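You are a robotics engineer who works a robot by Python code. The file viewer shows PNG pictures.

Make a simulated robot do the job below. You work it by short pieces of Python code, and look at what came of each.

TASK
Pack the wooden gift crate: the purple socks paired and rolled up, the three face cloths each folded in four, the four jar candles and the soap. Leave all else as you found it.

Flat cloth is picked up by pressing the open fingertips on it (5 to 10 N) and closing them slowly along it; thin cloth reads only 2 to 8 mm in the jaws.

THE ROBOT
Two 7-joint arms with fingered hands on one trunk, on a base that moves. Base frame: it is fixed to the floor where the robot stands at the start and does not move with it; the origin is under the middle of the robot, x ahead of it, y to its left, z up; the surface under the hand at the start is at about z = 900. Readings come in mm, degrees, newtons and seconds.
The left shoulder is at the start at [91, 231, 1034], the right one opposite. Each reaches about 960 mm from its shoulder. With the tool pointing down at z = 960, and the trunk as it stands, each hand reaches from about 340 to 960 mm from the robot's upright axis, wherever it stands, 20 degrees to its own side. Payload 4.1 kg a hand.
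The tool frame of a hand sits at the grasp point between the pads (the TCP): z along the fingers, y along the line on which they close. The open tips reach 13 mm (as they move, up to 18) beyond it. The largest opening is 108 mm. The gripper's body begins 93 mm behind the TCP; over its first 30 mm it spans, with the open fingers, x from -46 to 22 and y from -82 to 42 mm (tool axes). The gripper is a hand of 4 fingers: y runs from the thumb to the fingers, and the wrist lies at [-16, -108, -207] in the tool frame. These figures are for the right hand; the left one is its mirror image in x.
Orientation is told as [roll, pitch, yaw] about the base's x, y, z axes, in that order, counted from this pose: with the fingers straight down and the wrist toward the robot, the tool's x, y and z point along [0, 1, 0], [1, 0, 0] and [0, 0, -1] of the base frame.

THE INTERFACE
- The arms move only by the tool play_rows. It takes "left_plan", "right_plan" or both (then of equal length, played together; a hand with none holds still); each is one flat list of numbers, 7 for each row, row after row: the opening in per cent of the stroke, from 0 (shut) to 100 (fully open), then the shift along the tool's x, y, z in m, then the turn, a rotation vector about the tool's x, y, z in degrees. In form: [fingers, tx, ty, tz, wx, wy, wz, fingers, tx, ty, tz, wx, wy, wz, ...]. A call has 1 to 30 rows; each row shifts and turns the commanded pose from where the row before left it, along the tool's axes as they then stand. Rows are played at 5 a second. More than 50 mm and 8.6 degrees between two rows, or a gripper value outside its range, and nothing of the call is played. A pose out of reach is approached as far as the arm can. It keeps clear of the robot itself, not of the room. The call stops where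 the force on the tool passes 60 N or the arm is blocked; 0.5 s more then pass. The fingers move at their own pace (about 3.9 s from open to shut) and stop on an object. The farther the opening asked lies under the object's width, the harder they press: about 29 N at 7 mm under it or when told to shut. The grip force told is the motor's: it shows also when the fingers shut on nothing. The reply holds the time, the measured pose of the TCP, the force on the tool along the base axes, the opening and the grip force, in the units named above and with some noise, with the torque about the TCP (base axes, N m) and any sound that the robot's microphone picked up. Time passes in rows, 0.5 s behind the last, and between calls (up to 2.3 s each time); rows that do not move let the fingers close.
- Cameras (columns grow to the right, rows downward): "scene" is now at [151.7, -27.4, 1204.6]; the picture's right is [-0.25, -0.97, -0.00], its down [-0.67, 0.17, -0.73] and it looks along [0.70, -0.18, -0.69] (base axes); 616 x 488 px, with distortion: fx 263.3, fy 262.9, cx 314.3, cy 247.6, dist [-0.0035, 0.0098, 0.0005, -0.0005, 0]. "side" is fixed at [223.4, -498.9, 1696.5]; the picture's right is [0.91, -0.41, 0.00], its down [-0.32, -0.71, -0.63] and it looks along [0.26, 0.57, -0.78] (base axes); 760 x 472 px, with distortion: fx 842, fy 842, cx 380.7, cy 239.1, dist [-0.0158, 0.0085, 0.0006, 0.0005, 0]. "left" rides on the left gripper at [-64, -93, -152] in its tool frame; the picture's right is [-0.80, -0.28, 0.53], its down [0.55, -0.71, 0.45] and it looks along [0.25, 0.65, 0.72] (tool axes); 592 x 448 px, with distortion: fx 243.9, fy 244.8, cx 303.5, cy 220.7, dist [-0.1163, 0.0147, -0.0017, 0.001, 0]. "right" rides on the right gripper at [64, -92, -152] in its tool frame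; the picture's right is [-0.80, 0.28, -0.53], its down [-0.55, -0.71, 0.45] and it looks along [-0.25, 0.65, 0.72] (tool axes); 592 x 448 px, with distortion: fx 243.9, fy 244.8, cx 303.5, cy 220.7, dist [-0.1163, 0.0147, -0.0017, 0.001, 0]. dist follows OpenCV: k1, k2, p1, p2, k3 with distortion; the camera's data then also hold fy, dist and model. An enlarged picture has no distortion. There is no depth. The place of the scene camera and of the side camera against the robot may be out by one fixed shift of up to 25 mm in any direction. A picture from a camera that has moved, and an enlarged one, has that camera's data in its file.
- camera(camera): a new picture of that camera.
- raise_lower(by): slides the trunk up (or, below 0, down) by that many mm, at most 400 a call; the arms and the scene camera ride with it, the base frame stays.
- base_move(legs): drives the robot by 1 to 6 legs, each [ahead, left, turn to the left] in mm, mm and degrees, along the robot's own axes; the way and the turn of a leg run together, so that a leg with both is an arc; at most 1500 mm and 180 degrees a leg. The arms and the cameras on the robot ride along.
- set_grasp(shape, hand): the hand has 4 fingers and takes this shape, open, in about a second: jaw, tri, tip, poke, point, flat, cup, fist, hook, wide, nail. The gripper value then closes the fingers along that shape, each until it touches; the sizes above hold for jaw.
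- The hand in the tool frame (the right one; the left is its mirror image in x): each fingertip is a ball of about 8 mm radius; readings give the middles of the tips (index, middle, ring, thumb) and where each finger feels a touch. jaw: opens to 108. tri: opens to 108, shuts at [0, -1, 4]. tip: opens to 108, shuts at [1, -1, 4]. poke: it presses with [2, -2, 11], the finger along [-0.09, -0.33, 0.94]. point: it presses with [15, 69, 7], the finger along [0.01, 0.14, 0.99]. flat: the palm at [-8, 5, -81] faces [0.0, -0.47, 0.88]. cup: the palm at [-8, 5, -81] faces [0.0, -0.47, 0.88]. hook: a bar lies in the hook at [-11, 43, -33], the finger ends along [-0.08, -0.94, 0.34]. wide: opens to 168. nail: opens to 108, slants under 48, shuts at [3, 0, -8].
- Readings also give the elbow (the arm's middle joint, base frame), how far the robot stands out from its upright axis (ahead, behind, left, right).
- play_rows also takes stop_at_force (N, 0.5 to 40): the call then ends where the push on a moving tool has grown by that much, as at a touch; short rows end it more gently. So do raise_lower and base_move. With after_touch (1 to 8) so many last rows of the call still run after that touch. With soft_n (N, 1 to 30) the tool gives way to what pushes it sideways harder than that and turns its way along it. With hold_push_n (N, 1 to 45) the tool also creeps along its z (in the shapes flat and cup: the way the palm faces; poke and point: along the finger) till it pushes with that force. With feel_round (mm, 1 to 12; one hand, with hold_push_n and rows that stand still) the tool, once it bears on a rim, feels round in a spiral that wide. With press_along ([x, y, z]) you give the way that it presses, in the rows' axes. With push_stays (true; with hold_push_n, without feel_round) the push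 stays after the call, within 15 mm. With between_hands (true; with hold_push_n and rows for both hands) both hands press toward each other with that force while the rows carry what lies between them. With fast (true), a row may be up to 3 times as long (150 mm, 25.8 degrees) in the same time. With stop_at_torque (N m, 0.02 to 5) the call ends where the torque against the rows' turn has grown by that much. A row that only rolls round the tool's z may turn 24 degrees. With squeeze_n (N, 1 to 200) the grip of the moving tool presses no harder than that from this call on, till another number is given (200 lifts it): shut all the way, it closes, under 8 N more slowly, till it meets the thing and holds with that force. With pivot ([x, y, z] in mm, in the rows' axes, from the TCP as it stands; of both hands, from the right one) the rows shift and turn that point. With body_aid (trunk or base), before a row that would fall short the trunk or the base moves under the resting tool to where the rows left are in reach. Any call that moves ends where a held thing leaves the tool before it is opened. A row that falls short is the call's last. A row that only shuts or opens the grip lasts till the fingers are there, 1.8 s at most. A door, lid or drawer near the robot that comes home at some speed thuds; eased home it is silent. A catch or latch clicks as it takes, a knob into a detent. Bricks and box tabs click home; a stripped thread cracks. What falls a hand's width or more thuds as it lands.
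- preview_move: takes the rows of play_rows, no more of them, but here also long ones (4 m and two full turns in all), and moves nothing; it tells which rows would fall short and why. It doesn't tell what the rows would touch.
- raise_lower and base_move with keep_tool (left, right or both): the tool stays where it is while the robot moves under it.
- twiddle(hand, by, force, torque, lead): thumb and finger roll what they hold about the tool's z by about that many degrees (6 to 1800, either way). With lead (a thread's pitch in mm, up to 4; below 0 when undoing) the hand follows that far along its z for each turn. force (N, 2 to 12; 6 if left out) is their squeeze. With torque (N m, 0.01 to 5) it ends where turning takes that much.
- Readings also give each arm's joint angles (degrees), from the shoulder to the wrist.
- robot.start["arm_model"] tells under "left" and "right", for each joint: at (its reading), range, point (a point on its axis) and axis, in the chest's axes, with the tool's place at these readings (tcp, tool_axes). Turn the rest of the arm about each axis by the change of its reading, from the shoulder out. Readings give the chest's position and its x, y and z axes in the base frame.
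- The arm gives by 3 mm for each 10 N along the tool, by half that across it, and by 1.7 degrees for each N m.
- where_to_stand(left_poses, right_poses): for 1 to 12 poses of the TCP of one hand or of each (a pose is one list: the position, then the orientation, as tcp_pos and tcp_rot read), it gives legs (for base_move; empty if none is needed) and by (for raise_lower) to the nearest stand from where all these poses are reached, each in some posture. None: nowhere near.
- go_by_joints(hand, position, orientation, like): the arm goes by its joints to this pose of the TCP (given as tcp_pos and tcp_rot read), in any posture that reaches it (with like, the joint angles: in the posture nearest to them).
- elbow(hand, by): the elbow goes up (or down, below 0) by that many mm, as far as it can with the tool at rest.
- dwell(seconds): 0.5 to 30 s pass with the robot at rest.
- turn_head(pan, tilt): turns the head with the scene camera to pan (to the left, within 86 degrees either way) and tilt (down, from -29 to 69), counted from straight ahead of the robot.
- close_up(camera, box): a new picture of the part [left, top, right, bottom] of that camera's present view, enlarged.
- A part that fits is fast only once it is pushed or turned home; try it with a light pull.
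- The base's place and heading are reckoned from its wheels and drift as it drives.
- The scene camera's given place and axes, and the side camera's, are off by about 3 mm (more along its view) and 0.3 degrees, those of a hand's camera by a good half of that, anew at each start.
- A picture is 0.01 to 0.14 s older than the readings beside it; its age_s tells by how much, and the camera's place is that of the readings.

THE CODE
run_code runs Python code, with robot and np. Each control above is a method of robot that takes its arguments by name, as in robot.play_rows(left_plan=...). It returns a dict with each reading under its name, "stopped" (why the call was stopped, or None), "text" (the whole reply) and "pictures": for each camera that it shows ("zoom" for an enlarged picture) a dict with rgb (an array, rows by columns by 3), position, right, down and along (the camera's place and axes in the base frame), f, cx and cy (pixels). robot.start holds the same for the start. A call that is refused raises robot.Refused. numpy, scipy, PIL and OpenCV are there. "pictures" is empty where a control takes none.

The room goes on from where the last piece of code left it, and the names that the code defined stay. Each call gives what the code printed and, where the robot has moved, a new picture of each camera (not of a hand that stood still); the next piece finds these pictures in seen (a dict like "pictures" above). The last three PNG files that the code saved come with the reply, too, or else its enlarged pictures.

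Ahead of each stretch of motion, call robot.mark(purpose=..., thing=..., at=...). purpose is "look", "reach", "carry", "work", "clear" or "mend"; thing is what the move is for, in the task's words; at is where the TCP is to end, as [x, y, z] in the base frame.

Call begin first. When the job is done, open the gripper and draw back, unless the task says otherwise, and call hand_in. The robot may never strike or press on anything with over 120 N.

Request:
begin()

```text
The code runs in /workdir/runs/start0.
time: 0.0
left_tcp_pos: [596.6, 1.1, 1040.3]
left_tcp_rot: [0.0, -0.1, 0.0]
left_ft_force: [0.0, 0.0, 0.0]
left_ft_torque: [0.0, 0.0, 0.0]
left_opening: 107.6
left_finger_force: 0.0
left_shape: jaw
left_fingertips: [[-9.1, 61.0, 4.0], [10.2, 61.7, 3.7], [28.8, 61.2, -0.1], [6.8, -60.5, 1.5]]
left_joint angles: [108.4, 45.1, -67.0, 91.9, -100.6, 91.4, -110.1]
left_elbow: [421.0, 341.0, 1197.0]
right_tcp_pos: [515.9, -436.3, 1019.6]
right_tcp_rot: [0.0, 0.0, 0.0]
right_ft_force: [0.0, 0.0, 0.0]
right_ft_torque: [0.0, 0.0, 0.0]
right_opening: 107.8
right_finger_force: 0.1
right_shape: jaw
right_fingertips: [[9.5, 61.2, 4.0], [-10.5, 62.0, 3.5], [-27.9, 62.5, -0.6], [-6.6, -60.8, 2.1]]
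right_joint angles: [12.7, 111.9, 9.2, 125.0, 95.7, -66.2, 43.8]
right_elbow: [97.0, -591.0, 1160.0]
trunk travel left (down, up): [-513.0, 427.0]
robot x, y, heading: [1.6, 2.8, -0.1]
stands out: [680.0, 290.0, 410.0, 680.0]
chest position: [3.5, -1.6, 1006.5]
chest axes: [[1.0, 0.0, -0.0034], [0.0, 1.0, 0.0016], [0.0034, -0.0016, 1.0]]
head pan, tilt: [-14.6, 43.3]
at 0 s; pictures: scene, right, left, side
```

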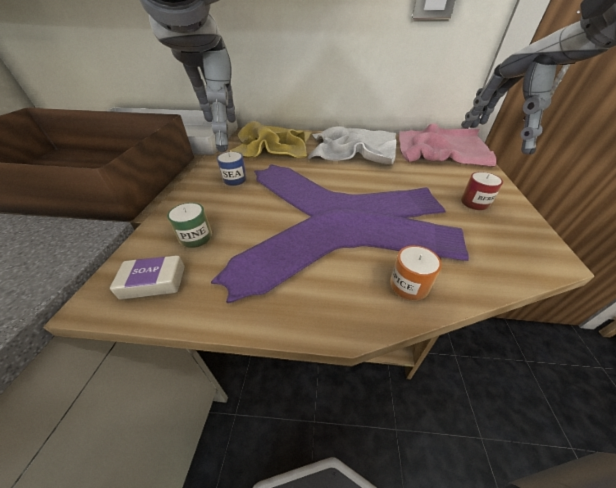

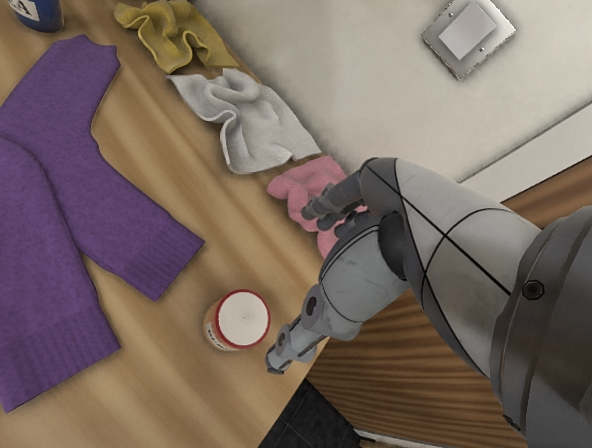

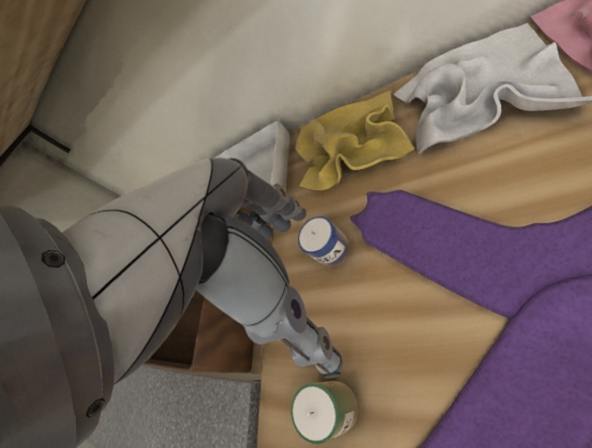

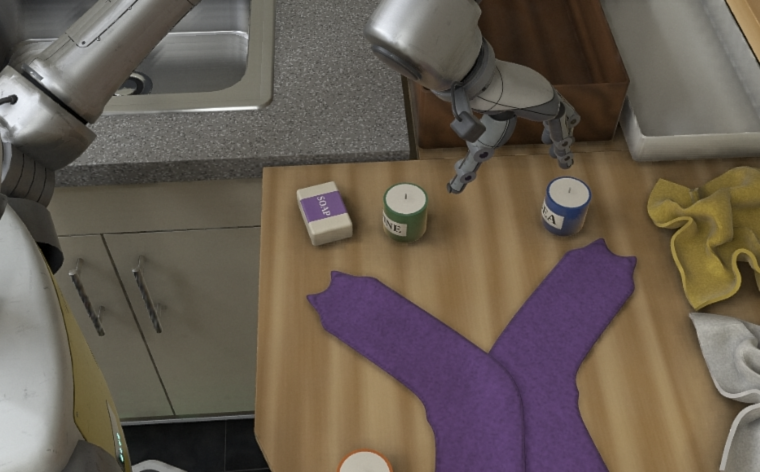

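```python
import numpy as np, cv2
from PIL import Image
s=robot.start
print(s.keys())
for k,p in s['pictures'].items():
    print(k,{a:(b if a!='rgb' else b.shape) for a,b in p.items()})
print(s['arm_model'])
def save(p,name,scale=1):
    im=Image.fromarray(p['rgb'] if isinstance(p,dict) else p)
    if scale!=1: im=im.resize((int(im.width*scale),int(im.height*scale)),Image.LANCZOS)
    im.save(name)
r=robot.close_up(camera='scene',box=[0,80,308,324]); z1=r['pictures']['zoom']; print({a:(b if a!='rgb' else b.shape) for a,b in z1.items()})
r=robot.close_up(camera='scene',box=[220,100,510,190]); z2=r['pictures']['zoom']
r=robot.close_up(camera='side',box=[380,0,760,236]); z3=r['pictures']['zoom']
```

```text
dict_keys(['stopped', 'text', 'time', 'left_tcp_pos', 'left_tcp_rot', 'left_ft_force', 'left_ft_torque', 'left_opening', 'left_finger_force', 'left_shape', 'left_fingertips', 'left_joint angles', 'left_elbow', 'right_tcp_pos', 'right_tcp_rot', 'right_ft_force', 'right_ft_torque', 'right_opening', 'right_finger_force', 'right_shape', 'right_fingertips', 'right_joint angles', 'right_elbow', 'trunk travel left (down, up)', 'robot x, y, heading', 'stands out', 'chest position', 'chest axes', 'head pan, tilt', 'pictures', 'arm_model'])
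scene {'position': array([ 151.7,  -27.4, 1204.6]), 'right': array([-2.529e-01, -9.675e-01, -7.000e-04]), 'down': array([-0.6659,  0.1745, -0.7253]), 'along': array([ 0.7019, -0.183 , -0.6884]), 'f': 263.3, 'cx': 314.3, 'cy': 247.6, 'fy': 262.9, 'dist': array([-0.0035,  0.0098,  0.0005, -0.0005,  0.    ]), 'model': 'radial', 'age_s': 0.043, 'rgb': (488, 616, 3)}
right {'position': array([ 423.2, -371.3, 1170.9]), 'right': array([ 0.2836, -0.7979,  0.532 ]), 'down': array([-0.7078, -0.5484, -0.4452]), 'along': array([ 0.647 , -0.2503, -0.7202]), 'f': 243.9, 'cx': 303.5, 'cy': 220.7, 'fy': 244.8, 'dist': array([-0.1163,  0.0147, -0.0017,  0.001 ,  0.    ]), 'model': 'radial', 'age_s': 0.02, 'rgb': (448, 592, 3)}
left {'position': array([ 504.2,  -63.4, 1191.7]), 'right': array([-0.2841, -0.7983, -0.5311]), 'down': array([-0.7056,  0.5492, -0.448 ]), 'along': array([ 0.6493,  0.2474, -0.7192]), 'f': 243.9, 'cx': 303.5, 'cy': 220.7, 'fy': 244.8, 'dist': array([-0.1163,  0.0147, -0.0017,  0.001 ,  0.    ]), 'model': 'radial', 'age_s': 0.03, 'rgb': (448, 592, 3)}
side {'position': array([ 223.4, -498.9, 1696.5]), 'right': array([ 0.9114, -0.4116,  0.    ]), 'down': array([-0.3202, -0.709 , -0.6283]), 'along': array([ 0.2586,  0.5726, -0.778 ]), 'f': 842.0, 'cx': 380.7, 'cy': 239.1, 'fy': 842.0, 'dist': array([-0.0158,  0.0085,  0.0006,  0.0005,  0.    ]), 'model': 'radial', 'age_s': 0.068, 'rgb': (472, 760, 3)}
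{'left': {'at': [108.44, 45.1, -67.03, 91.87, -100.6, 91.42, -110.1], 'range': [[-66.0, 170.0], [-23.0, 147.0], [-147.0, 147.0], [2.0, 144.0], [-164.0, 164.0], [-115.0, 115.0], [-172.0, 172.0]], 'point': [[66.5, 167.2, 0.3], [87.1, 232.4, 27.6], [183.2, 274.4, 74.4], [416.5, 343.0, 191.4], [470.3, 254.5, 229.1], [479.4, 21.4, 244.1], [512.9, 21.2, 200.5]], 'axis': [[0.001, -0.9558, -0.294], [-0.3194, -0.2789, 0.9056], [-0.8369, -0.3652, -0.4077], [0.4676, -0.0898, -0.8794], [-0.257, 0.938, -0.2325], [0.7453, 0.3455, 0.5702], [-0.6086, 0.0034, 0.7935]], 'slides': [False, False, False, False, False, False, False], 'tcp': [589.4, 4.3, 38.1], 'tool_axes': [[0.0004, 1.0, -0.004], [1.0, -0.0004, 0.0085], [0.0085, -0.004, -1.0]]}, 'right': {'at': [12.73, 111.89, 9.25, 124.98, 95.66, -66.24, 43.81], 'range': [[-66.0, 170.0], [-23.0, 147.0], [-147.0, 147.0], [2.0, 144.0], [-164.0, 164.0], [-115.0, 115.0], [-172.0, 172.0]], 'point': [[66.5, -164.1, 0.8], [71.3, -237.5, 1.4], [69.1, -344.1, 44.2], [93.1, -588.9, 155.2], [190.7, -543.7, 179.5], [399.4, -448.6, 224.6], [432.8, -448.7, 180.9]], 'axis': [[-0.001, -0.9549, 0.297], [-0.9747, -0.0655, -0.2138], [-0.0193, -0.9279, 0.3722], [-0.3765, 0.3516, 0.8571], [0.7699, 0.6333, 0.0784], [0.5498, -0.7207, 0.4222], [0.6066, -0.0029, -0.795]], 'slides': [False, False, False, False, False, False, False], 'tcp': [508.9, -433.1, 18.3], 'tool_axes': [[0.0008, 1.0, -0.0031], [1.0, -0.0008, 0.006], [0.006, -0.0031, -1.0]]}}
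{'position': array([ 151.7,  -27.4, 1204.6]), 'right': array([-2.529e-01, -9.675e-01, -7.000e-04]), 'down': array([-0.6659,  0.1745, -0.7253]), 'along': array([ 0.7019, -0.183 , -0.6884]), 'f': 525.3, 'cx': 622.6, 'cy': 335.0, 'age_s': 0.043, 'rgb': (488, 616, 3)}
at 0 s; pictures: 002_zoom.png, 003_zoom.png, 004_zoom.png
```

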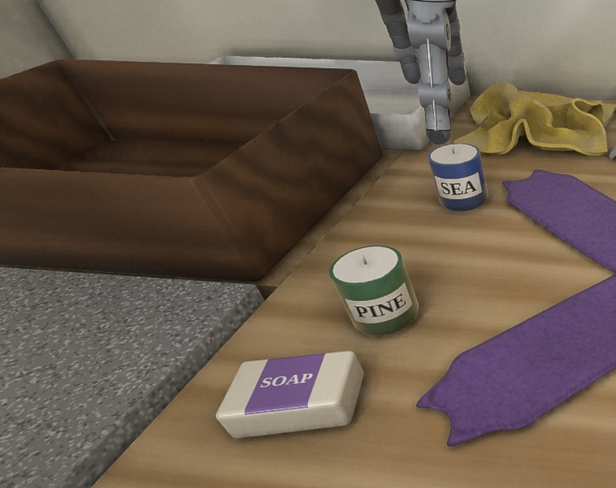

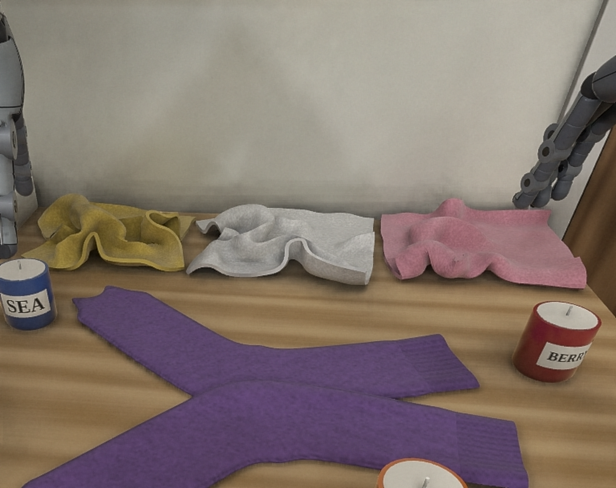

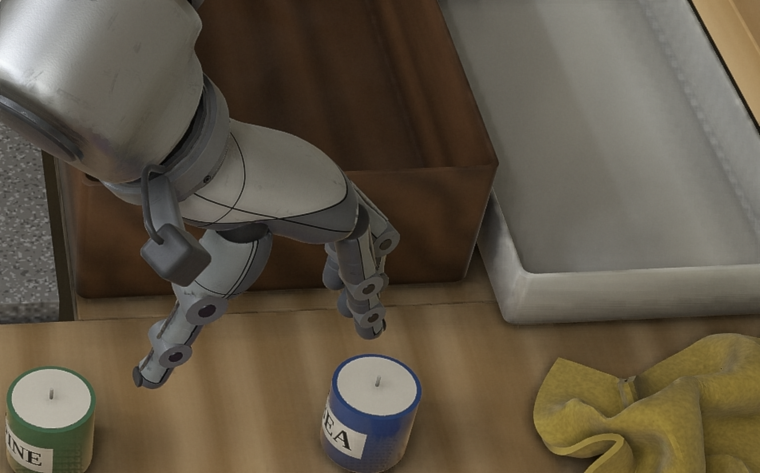

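```python
def Kd(p):
    f=p['f']; fy=p.get('fy',f)
    K=np.array([[f,0,p['cx']],[0,fy,p['cy']],[0,0,1.]])
    d=np.array(p.get('dist',np.zeros(5)),float)
    return K,d
def Rcam(p): return np.array([p['right'],p['down'],p['along']],float)
def proj(p,P):
    P=np.atleast_2d(np.array(P,float))
    Q=(P-p['position'])@Rcam(p).T
    K,d=Kd(p)
    x=Q[:,0]/Q[:,2]; y=Q[:,1]/Q[:,2]
    r2=x*x+y*y
    k1,k2,p1,p2,k3=d
    rad=1+k1*r2+k2*r2**2+k3*r2**3
    xd=x*rad+2*p1*x*y+p2*(r2+2*x*x); yd=y*rad+p1*(r2+2*y*y)+2*p2*x*y
    uv=np.stack([K[0,0]*xd+K[0,2],K[1,1]*yd+K[1,2]],1)
    bad=(Q[:,2]<=1)|(r2>5)
    uv[bad]=-1e4
    return uv
def ray(p,uv):
    K,d=Kd(p)
    uv=np.array(uv,float).reshape(-1,1,2)
    xy=cv2.undistortPointsIter(uv,K,d,None,None,(cv2.TERM_CRITERIA_COUNT|cv2.TERM_CRITERIA_EPS,100,1e-9)).reshape(-1,2)
    v=np.c_[xy,np.ones(len(xy))]@Rcam(p)
    return v/np.linalg.norm(v,axis=1,keepdims=True)
def bp(p,uv,z=900):
    v=ray(p,uv); o=np.array(p['position'],float)
    t=(z-o[2])/v[:,2]
    return np.round(o+v*t[:,None],1)
def tri(*obs):
    A=np.zeros((3,3));b=np.zeros(3);L=[]
    for p,uv in obs:
        v=ray(p,uv)[0]; o=np.array(p['position'],float)
        M=np.eye(3)-np.outer(v,v); A+=M; b+=M@o; L.append((M,o))
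    X=np.linalg.solve(A,b)
    return np.round(X,1),[round(float(np.linalg.norm(M@(X-o))),1) for M,o in L]
def ortho(p,xr=(250,900),yr=(-560,450),z=900,s=1.0,grid=50,lab=True):
    # picture: up = +x, left = +y
    H=int((xr[1]-xr[0])*s); W=int((yr[1]-yr[0])*s)
    X=xr[1]-(np.arange(H)+.5)/s; Y=yr[1]-(np.arange(W)+.5)/s
    XX,YY=np.meshgrid(X,Y,indexing='ij')
    uv=proj(p,np.c_[XX.ravel(),YY.ravel(),np.full(XX.size,z)]).reshape(H,W,2).astype(np.float32)
    im=cv2.remap(np.ascontiguousarray(p['rgb']),uv[...,0],uv[...,1],cv2.INTER_CUBIC)
    if grid:
        ov=im.copy()
        for x in range(int(np.ceil(xr[0]/grid))*grid,int(xr[1])+1,grid):
            r=int((xr[1]-x)*s); cv2.line(ov,(0,r),(W,r),(0,255,255),1)
        for y in range(int(np.ceil(yr[0]/grid))*grid,int(yr[1])+1,grid):
            c=int((yr[1]-y)*s); cv2.line(ov,(c,0),(c,H),(0,255,255),1)
        im=cv2.addWeighted(ov,0.3,im,0.7,0)
        for x in range(int(np.ceil(xr[0]/grid))*grid,int(xr[1])+1,grid):
            r=int((xr[1]-x)*s); cv2.putText(im,str(x),(2,r-2),cv2.FONT_HERSHEY_SIMPLEX,0.4,(255,255,255),1,cv2.LINE_AA)
        for y in range(int(np.ceil(yr[0]/grid))*grid,int(yr[1])+1,grid):
            c=int((yr[1]-y)*s); cv2.putText(im,str(y),(c+2,12),cv2.FONT_HERSHEY_SIMPLEX,0.4,(255,255,255),1,cv2.LINE_AA)
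    return im
P0=s['pictures']
save(ortho(P0['scene'],s=1.2),'o1.png')
save(ortho(P0['side'],s=1.2),'o2.png')
save(ortho(P0['right'],s=1.2),'o3.png')
```

```text
at 0 s; pictures: o1.png, o2.png, o3.png
```

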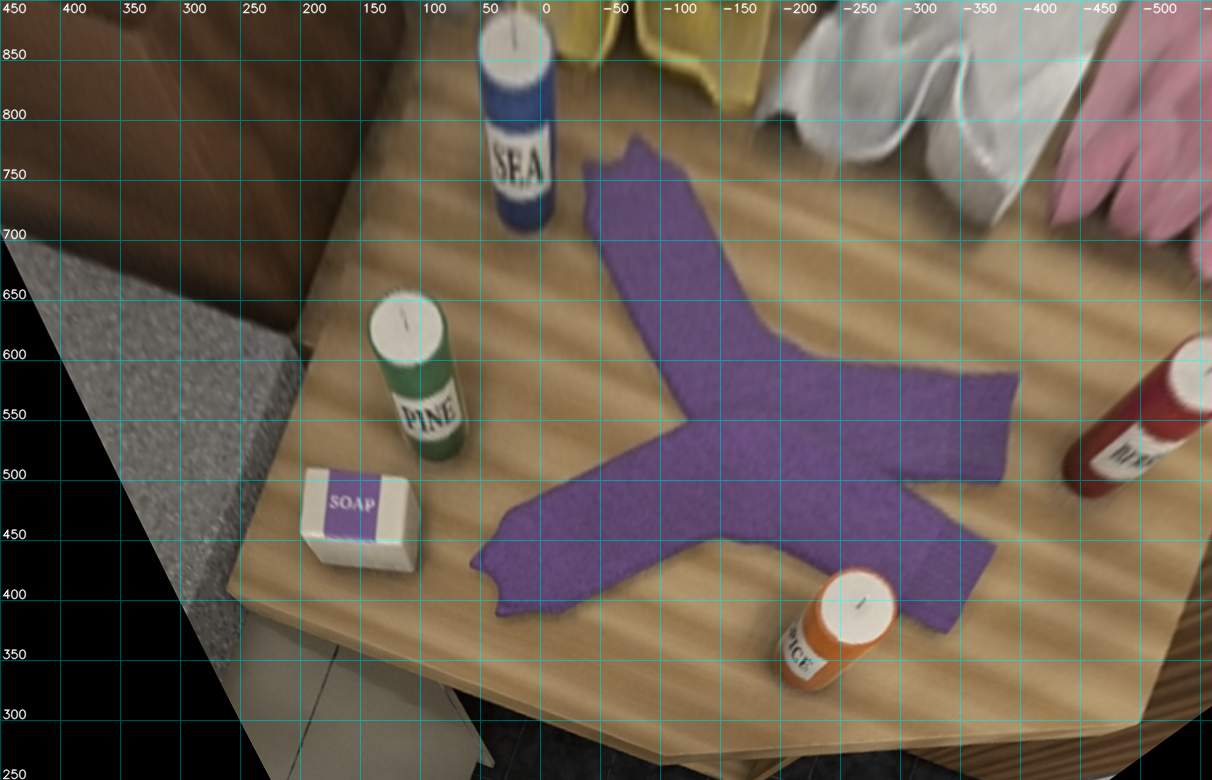

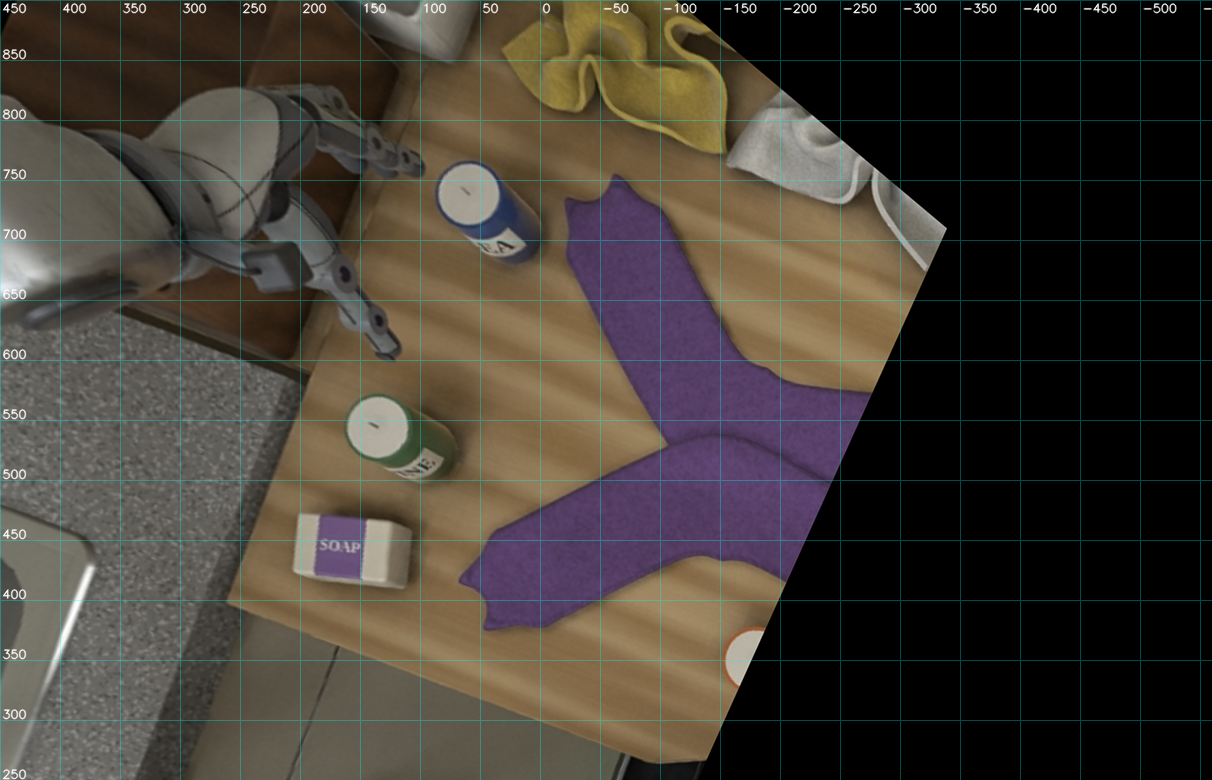

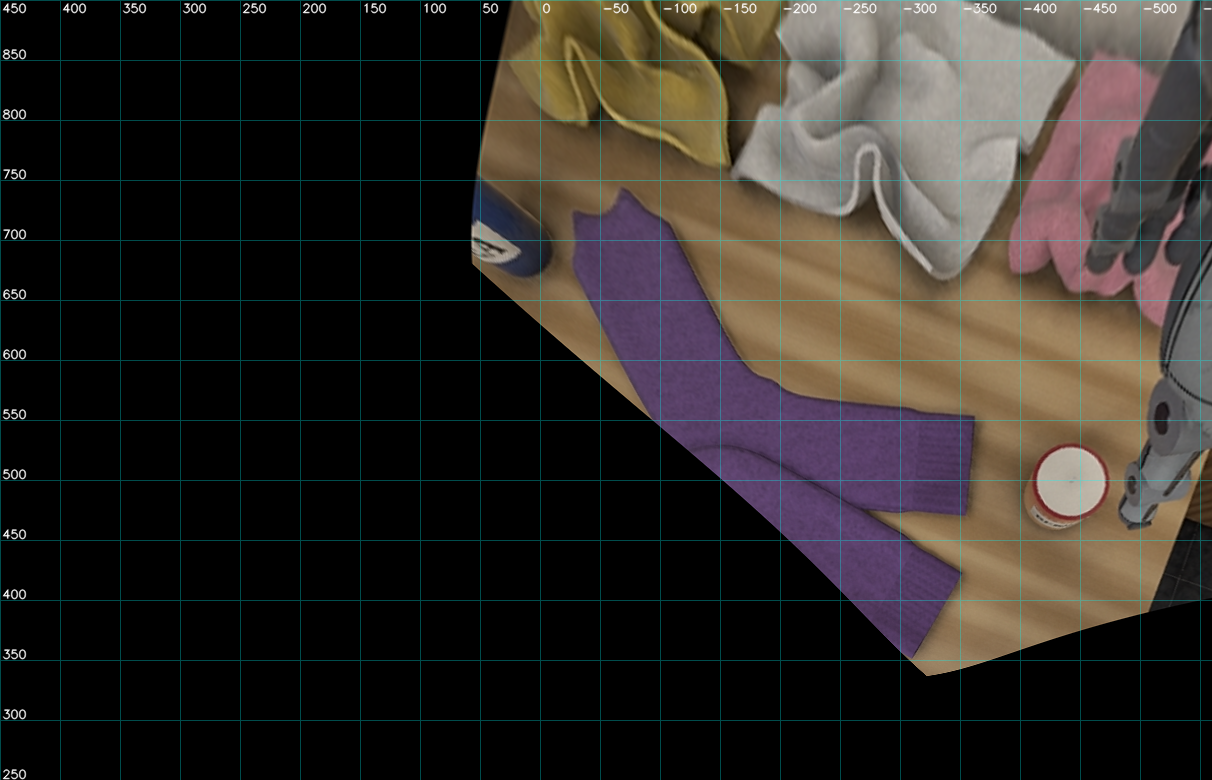

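```python
def crop(p,box,sc=4,name=None,step=20):
    x0,y0,x1,y1=box
    im=cv2.resize(np.ascontiguousarray(p['rgb'][y0:y1,x0:x1]),None,fx=sc,fy=sc,interpolation=cv2.INTER_CUBIC)
    ov=im.copy()
    for x in range((x0//step+1)*step,x1,step):
        c=int((x-x0+.5)*sc); cv2.line(ov,(c,0),(c,im.shape[0]),(0,255,255),1)
    for y in range((y0//step+1)*step,y1,step):
        r=int((y-y0+.5)*sc); cv2.line(ov,(0,r),(im.shape[1],r),(0,255,255),1)
    im=cv2.addWeighted(ov,0.25,im,0.75,0)
    for x in range((x0//step+1)*step,x1,step):
        c=int((x-x0+.5)*sc); cv2.putText(im,str(x),(c+2,12),cv2.FONT_HERSHEY_SIMPLEX,0.4,(255,255,255),1,cv2.LINE_AA)
    for y in range((y0//step+1)*step,y1,step):
        r=int((y-y0+.5)*sc); cv2.putText(im,str(y),(2,r-2),cv2.FONT_HERSHEY_SIMPLEX,0.4,(255,255,255),1,cv2.LINE_AA)
    if name: save(im,name)
    return im
def purple(p):
    hsv=cv2.cvtColor(np.ascontiguousarray(p['rgb'] if isinstance(p,dict) else p),cv2.COLOR_RGB2HSV).astype(int)
    return ((hsv[...,0]>120)&(hsv[...,0]<158)&(hsv[...,1]>50)).astype(np.uint8)
cons={}
for k,p in P0.items():
    big=cv2.resize(np.ascontiguousarray(p['rgb']),None,fx=4,fy=4,interpolation=cv2.INTER_CUBIC)
    m=purple(big); m=cv2.morphologyEx(m,cv2.MORPH_OPEN,np.ones((3,3),np.uint8))
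    cs,_=cv2.findContours(m,cv2.RETR_EXTERNAL,cv2.CHAIN_APPROX_NONE)
    c=max(cs,key=cv2.contourArea)[:,0,:]
    uv=(c+.5)/4-.5
    H,W=p['rgb'].shape[:2]
    ok=(uv[:,0]>2)&(uv[:,0]<W-3)&(uv[:,1]>2)&(uv[:,1]<H-3)
    cons[k]=uv[ok]
import matplotlib; matplotlib.use('Agg'); import matplotlib.pyplot as plt
fig,ax=plt.subplots(figsize=(11,9))
for k in cons:
    X=bp(P0[k],cons[k],903); ax.plot(-X[:,1],X[:,0],'.',ms=1.5,label=k)
ax.legend(); ax.set_aspect(1); ax.grid(); fig.savefig('c.png',dpi=100)
save(ortho(P0['left'],xr=(350,1050),s=1.2),'o3.png')
```

```text
Traceback (most recent call last):
  File "code3", line 30, in <module>
    import matplotlib; matplotlib.use('Agg'); import matplotlib.pyplot as plt
    ^^^^^^^^^^^^^^^^^
ModuleNotFoundError: No module named 'matplotlib'
at 0 s; pictures: none, as the robot has not moved
```

```python
from scipy.spatial import cKDTree
from scipy.optimize import least_squares
def drawpts(sets,xr=(300,850),yr=(-450,150),s=1.8,name='c.png'):
    H=int((xr[1]-xr[0])*s); W=int((yr[1]-yr[0])*s)
    im=np.zeros((H,W,3),np.uint8)
    cols=[(255,80,80),(80,255,80),(100,160,255),(255,255,0),(255,0,255)]
    for i,X in enumerate(sets):
        for x,y in X[:,:2]:
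            r=int((xr[1]-x)*s);c=int((yr[1]-y)*s)
            if 0<=r<H and 0<=c<W: im[r,c]=cols[i%5]
    save(im,name)
drawpts([bp(P0[k],cons[k],903) for k in ['scene','right','left','side']])
save(ortho(P0['left'],xr=(350,1050),s=1.2),'o3.png')
```

```text
at 0 s; pictures: c.png, o3.png
```

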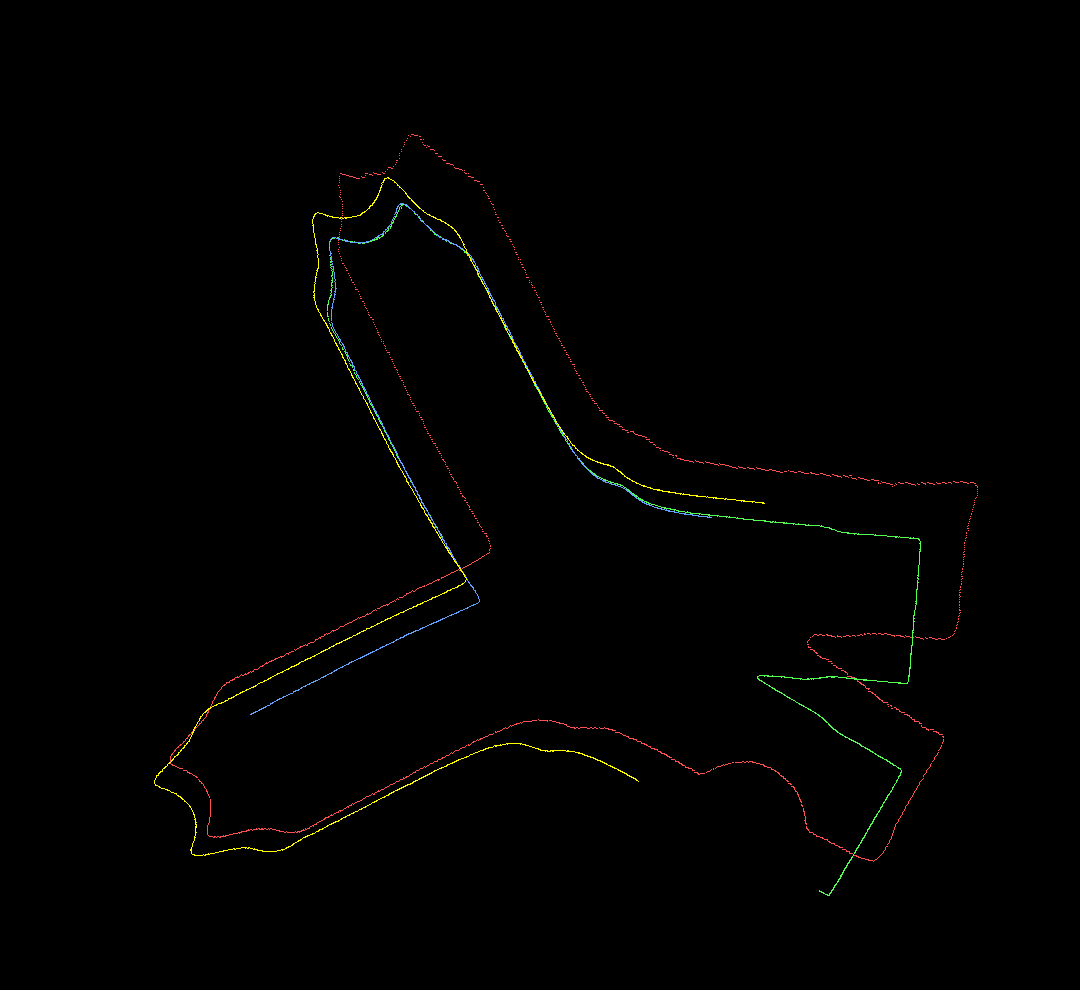

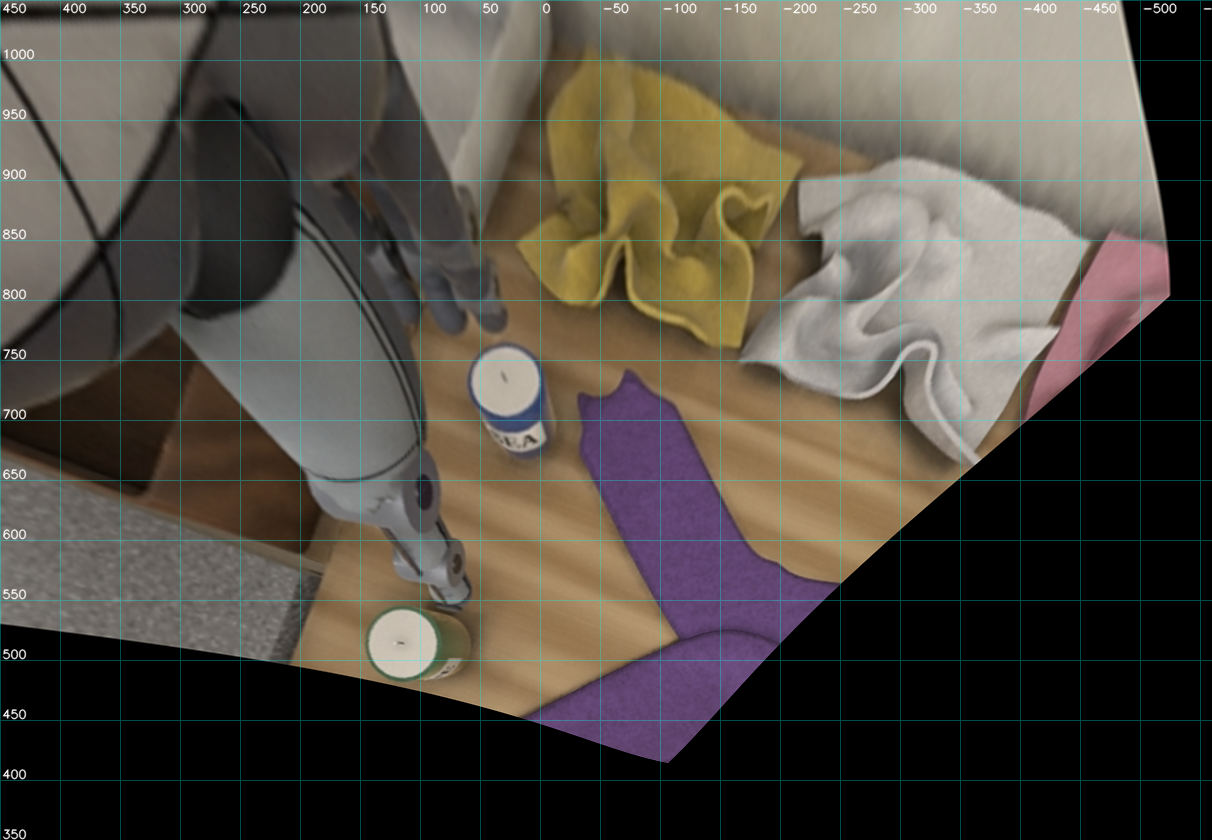

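```python
def bpf(p,uv,z):
    v=ray(p,uv); o=np.array(p['position'],float)
    return o+v*((z-o[2])/v[:,2])[:,None]
for z in [899,900,901,902,903,904,905,906]:
    A=bpf(P0['left'],cons['left'],z)[:,:2]; B=bpf(P0['right'],cons['right'],z)[:,:2]
    d,_=cKDTree(B).query(A); print(z,np.median(d[d<8]),np.mean(d[d<8]),(d<8).sum())
ref=np.r_[bpf(P0['left'],cons['left'],903),bpf(P0['right'],cons['right'],903)][::4,:2]
def sh(p,d):
    q=dict(p); q['position']=np.array(p['position'],float)+d; return q
def fit(k,d0,ref):
    v=ray(P0[k],cons[k]); o=np.array(P0[k]['position'],float)
    def res(d):
        oo=o+d; X=(oo+v*((903-oo[2])/v[:,2])[:,None])[:,:2]
        return cKDTree(X).query(ref)[0]
    r=least_squares(res,d0,loss='cauchy',f_scale=1.5,diff_step=None,x_scale=5)
    return r.x,np.median(res(r.x))
dsc,e=fit('scene',np.array([-5,0,-15.]),ref); print(dsc,e)
Xs=bpf(sh(P0['scene'],dsc),cons['scene'],903)
dsd,e=fit('side',np.array([-12,-7,0.]),np.r_[ref[ref[:,1]>-250],Xs[(Xs[:,1]>-150)&(Xs[:,0]<500)][::4,:2]]); print(dsd,e)
drawpts([Xs,bp(P0['right'],cons['right'],903),bp(P0['left'],cons['left'],903),bpf(sh(P0['side'],dsd),cons['side'],903)])
```

```text
899 3.5218746000868038 3.0937778607215143 1528
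900 2.6719949212517684 2.4526643600905835 1533
901 1.8149382085540935 1.8152357466759337 1537
902 1.1279812851721631 1.208980505483698 1541
903 0.6359474689539916 0.7349460908624662 1544
904 0.5819673818117209 0.7141683668918932 1548
905 1.0892460696114208 1.2154691570508727 1550
906 1.8142221620374734 1.8574352659645221 1553
[ -2.09696209   3.91950211 -17.61016606] 1.3217780852738699
[ -2.23434763   1.88663494 -18.15832642] 0.55744099927529
at 0 s; pictures: c.png
```

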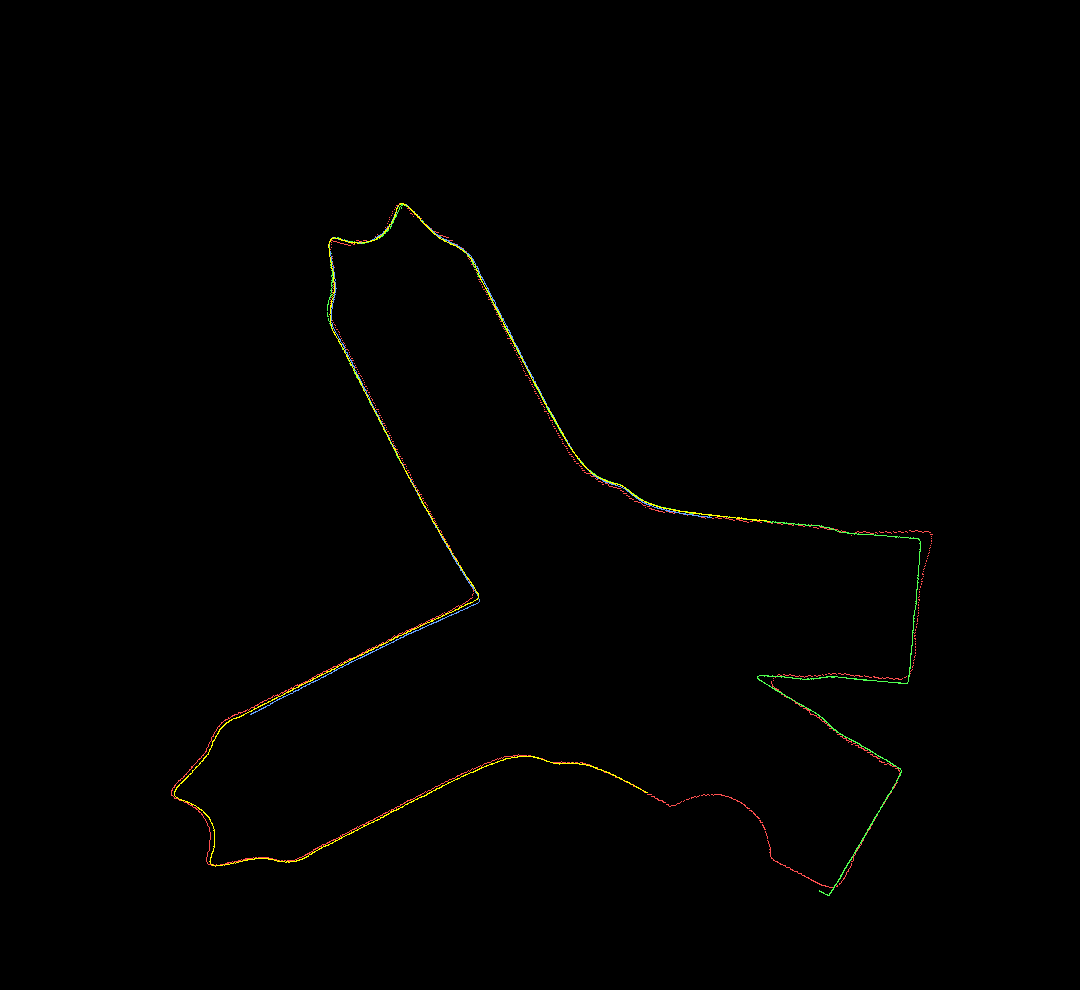

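```python
def fix(p,k):
    if k=='scene': return sh(p,dsc)
    if k=='side': return sh(p,dsd)
    return p
def cam(k): return fix(robot.camera(camera=k)['pictures'][k],k)
def zoom(k,box): return fix(robot.close_up(camera=k,box=[int(b) for b in box])['pictures']['zoom'],k)
C0={k:fix(p,k) for k,p in P0.items()}
save(ortho(C0['scene'],xr=(200,1100),yr=(-750,650),s=1.0),'o1.png')
zc=zoom('scene',[0,90,220,264]); crop(zc,[0,0,616,488],2,'o2.png',step=50)
zs=zoom('side',[390,0,690,186]); crop(zs,[0,0,760,472],1.7,'o3.png',step=50)
```

```text
at 0 s; pictures: o1.png, o2.png, o3.png
```

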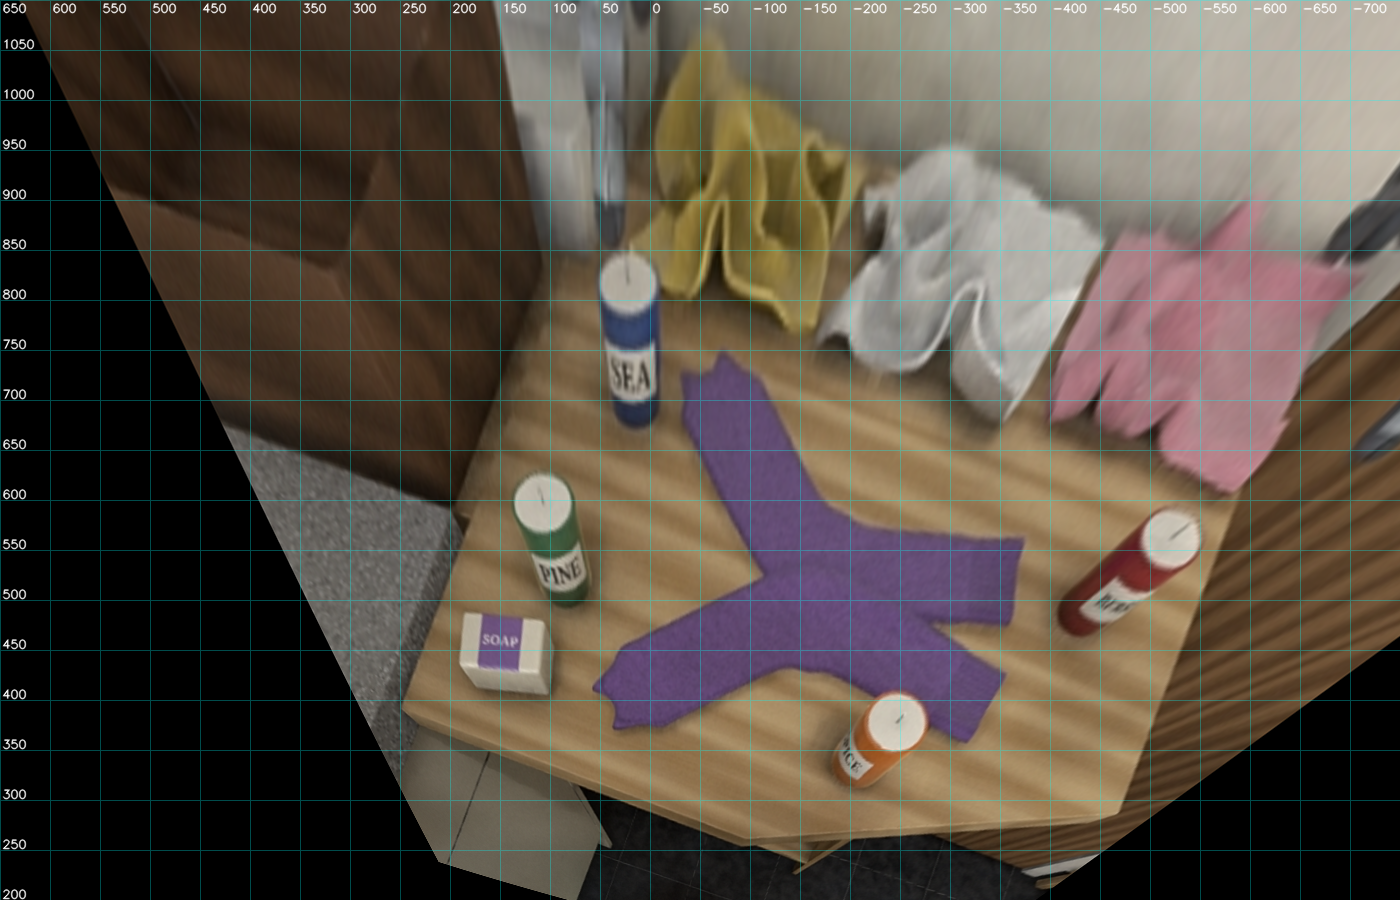

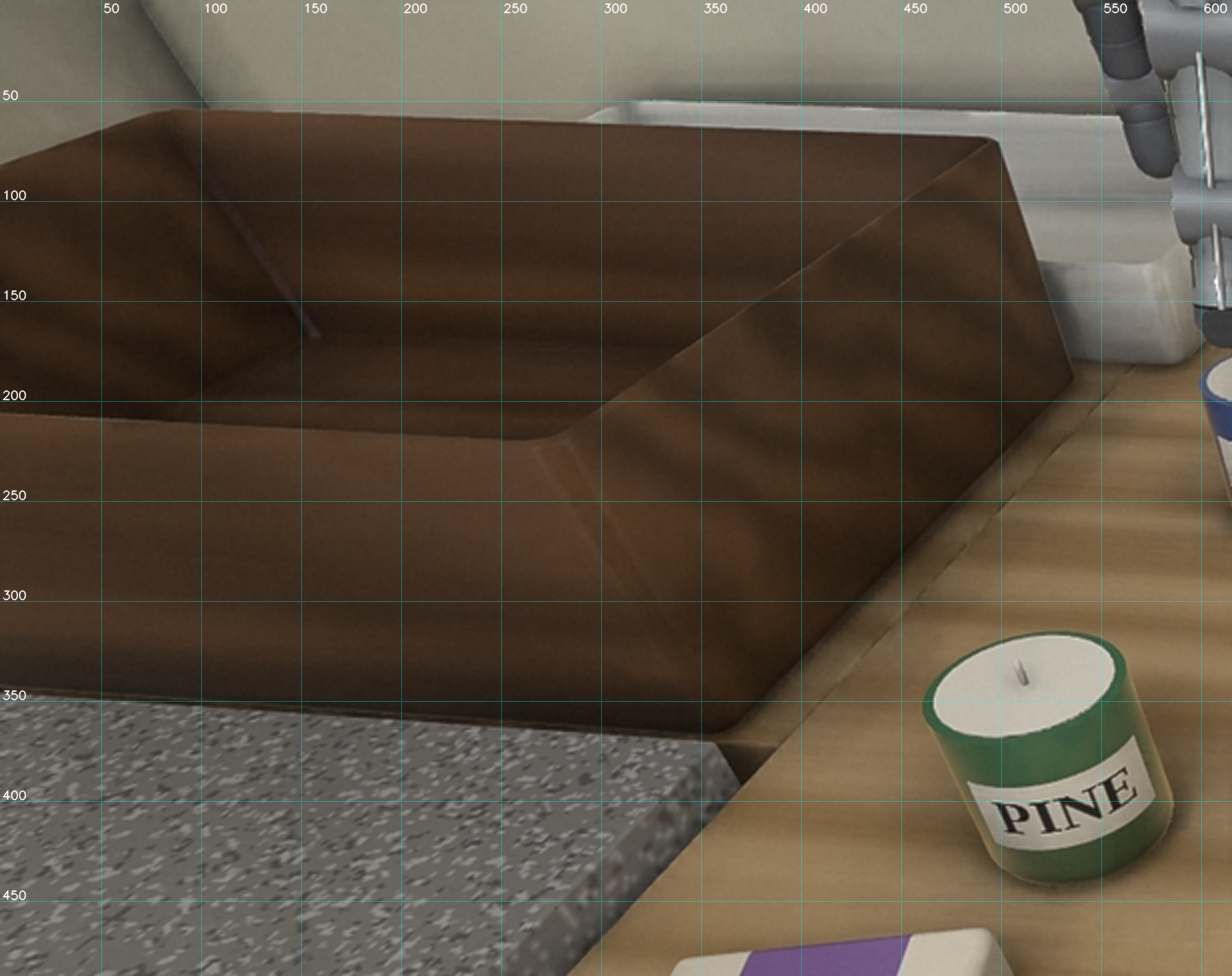

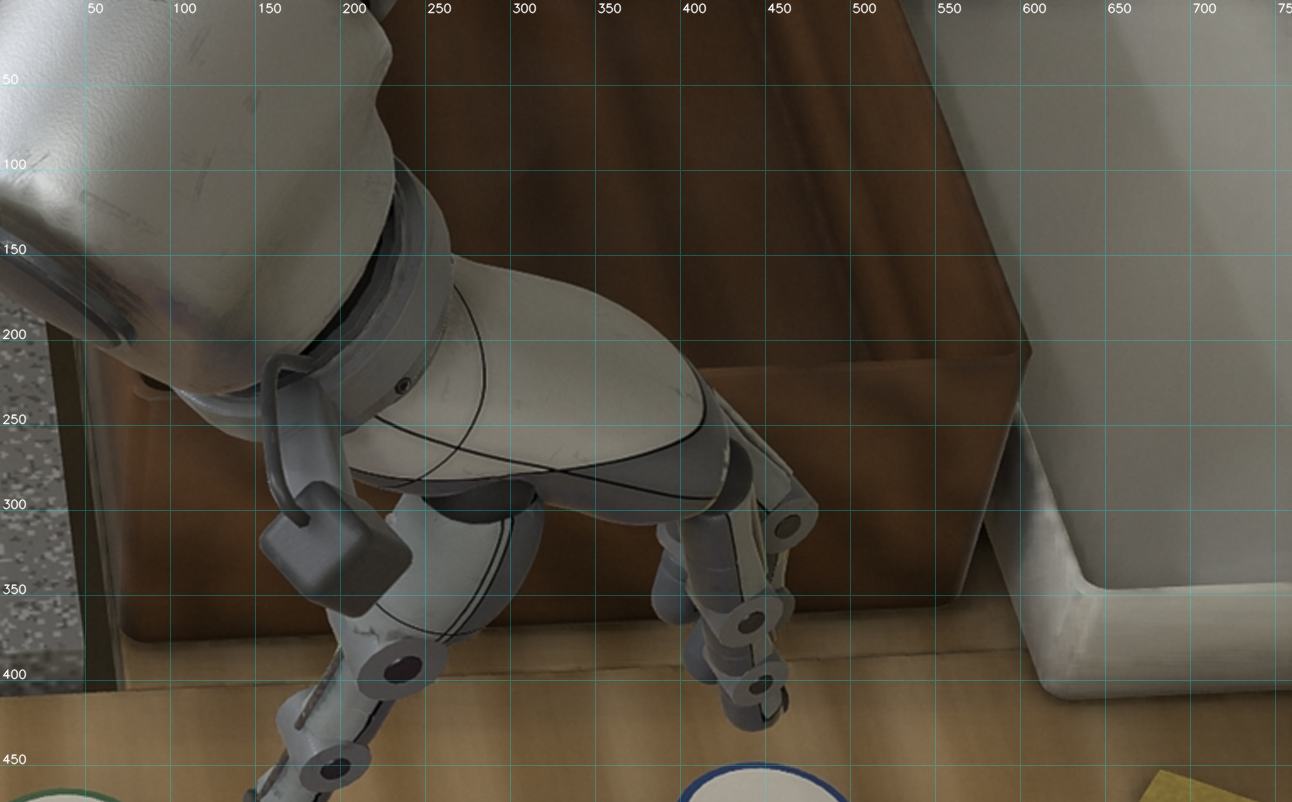

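```python
print('far right top',tri((zc,(498,69)),(zs,(606,207))))
print('far right bot',tri((zc,(536,189)),(zs,(560,355))))
print('near right top',tri((zc,(277,218)),(zs,(80,233))))
print('near right bot',tri((zc,(362,365)),(zs,(74,376))))
for z in (980,990,1000): print(z,bp(zc,[(498,69),(277,218),(78,55),(0,82),(0,205)],z))
print(bp(zc,[(536,189),(362,365),(160,168),(0,342)],900))
za=zoom('side',[280,160,460,272]); crop(za,[0,0,760,472],1.5,'o1.png',step=50)
zb=zoom('scene',[100,190,240,301]); crop(zb,[0,0,616,488],1.5,'o2.png',step=50)
crop(C0['left'],[260,190,400,448],4,'o3.png')
```

```text
far right top (array([ 826.4,  104. , 1000.1]), [0.8, 0.8])
far right bot (array([824.9, 104.2, 902.1]), [1.5, 1.5])
near right top (array([ 585.2,  190.2, 1002.3]), [1.3, 1.3])
near right bot (array([587.6, 193.1, 902.8]), [1.0, 1.0])
980 [[ 901.5  118.8  980. ]
 [ 640.2  218.2  980. ]
 [1041.9  494.7  980. ]
 [ 972.5  521.   980. ]
 [ 702.9  389.3  980. ]]
990 [[865.2 111.9 990. ]
 [616.5 206.6 990. ]
 [998.8 469.6 990. ]
 [932.7 494.7 990. ]
 [676.1 369.4 990. ]]
1000 [[ 828.9  105.  1000. ]
 [ 592.8  194.9 1000. ]
 [ 955.7  444.6 1000. ]
 [ 893.   468.4 1000. ]
 [ 649.4  349.4 1000. ]]
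[[832.6 106.7 900. ]
 [593.1 196.5 900. ]
 [968.4 448.4 900. ]
 [681.  433.8 900. ]]
at 0 s; pictures: o1.png, o2.png, o3.png
```

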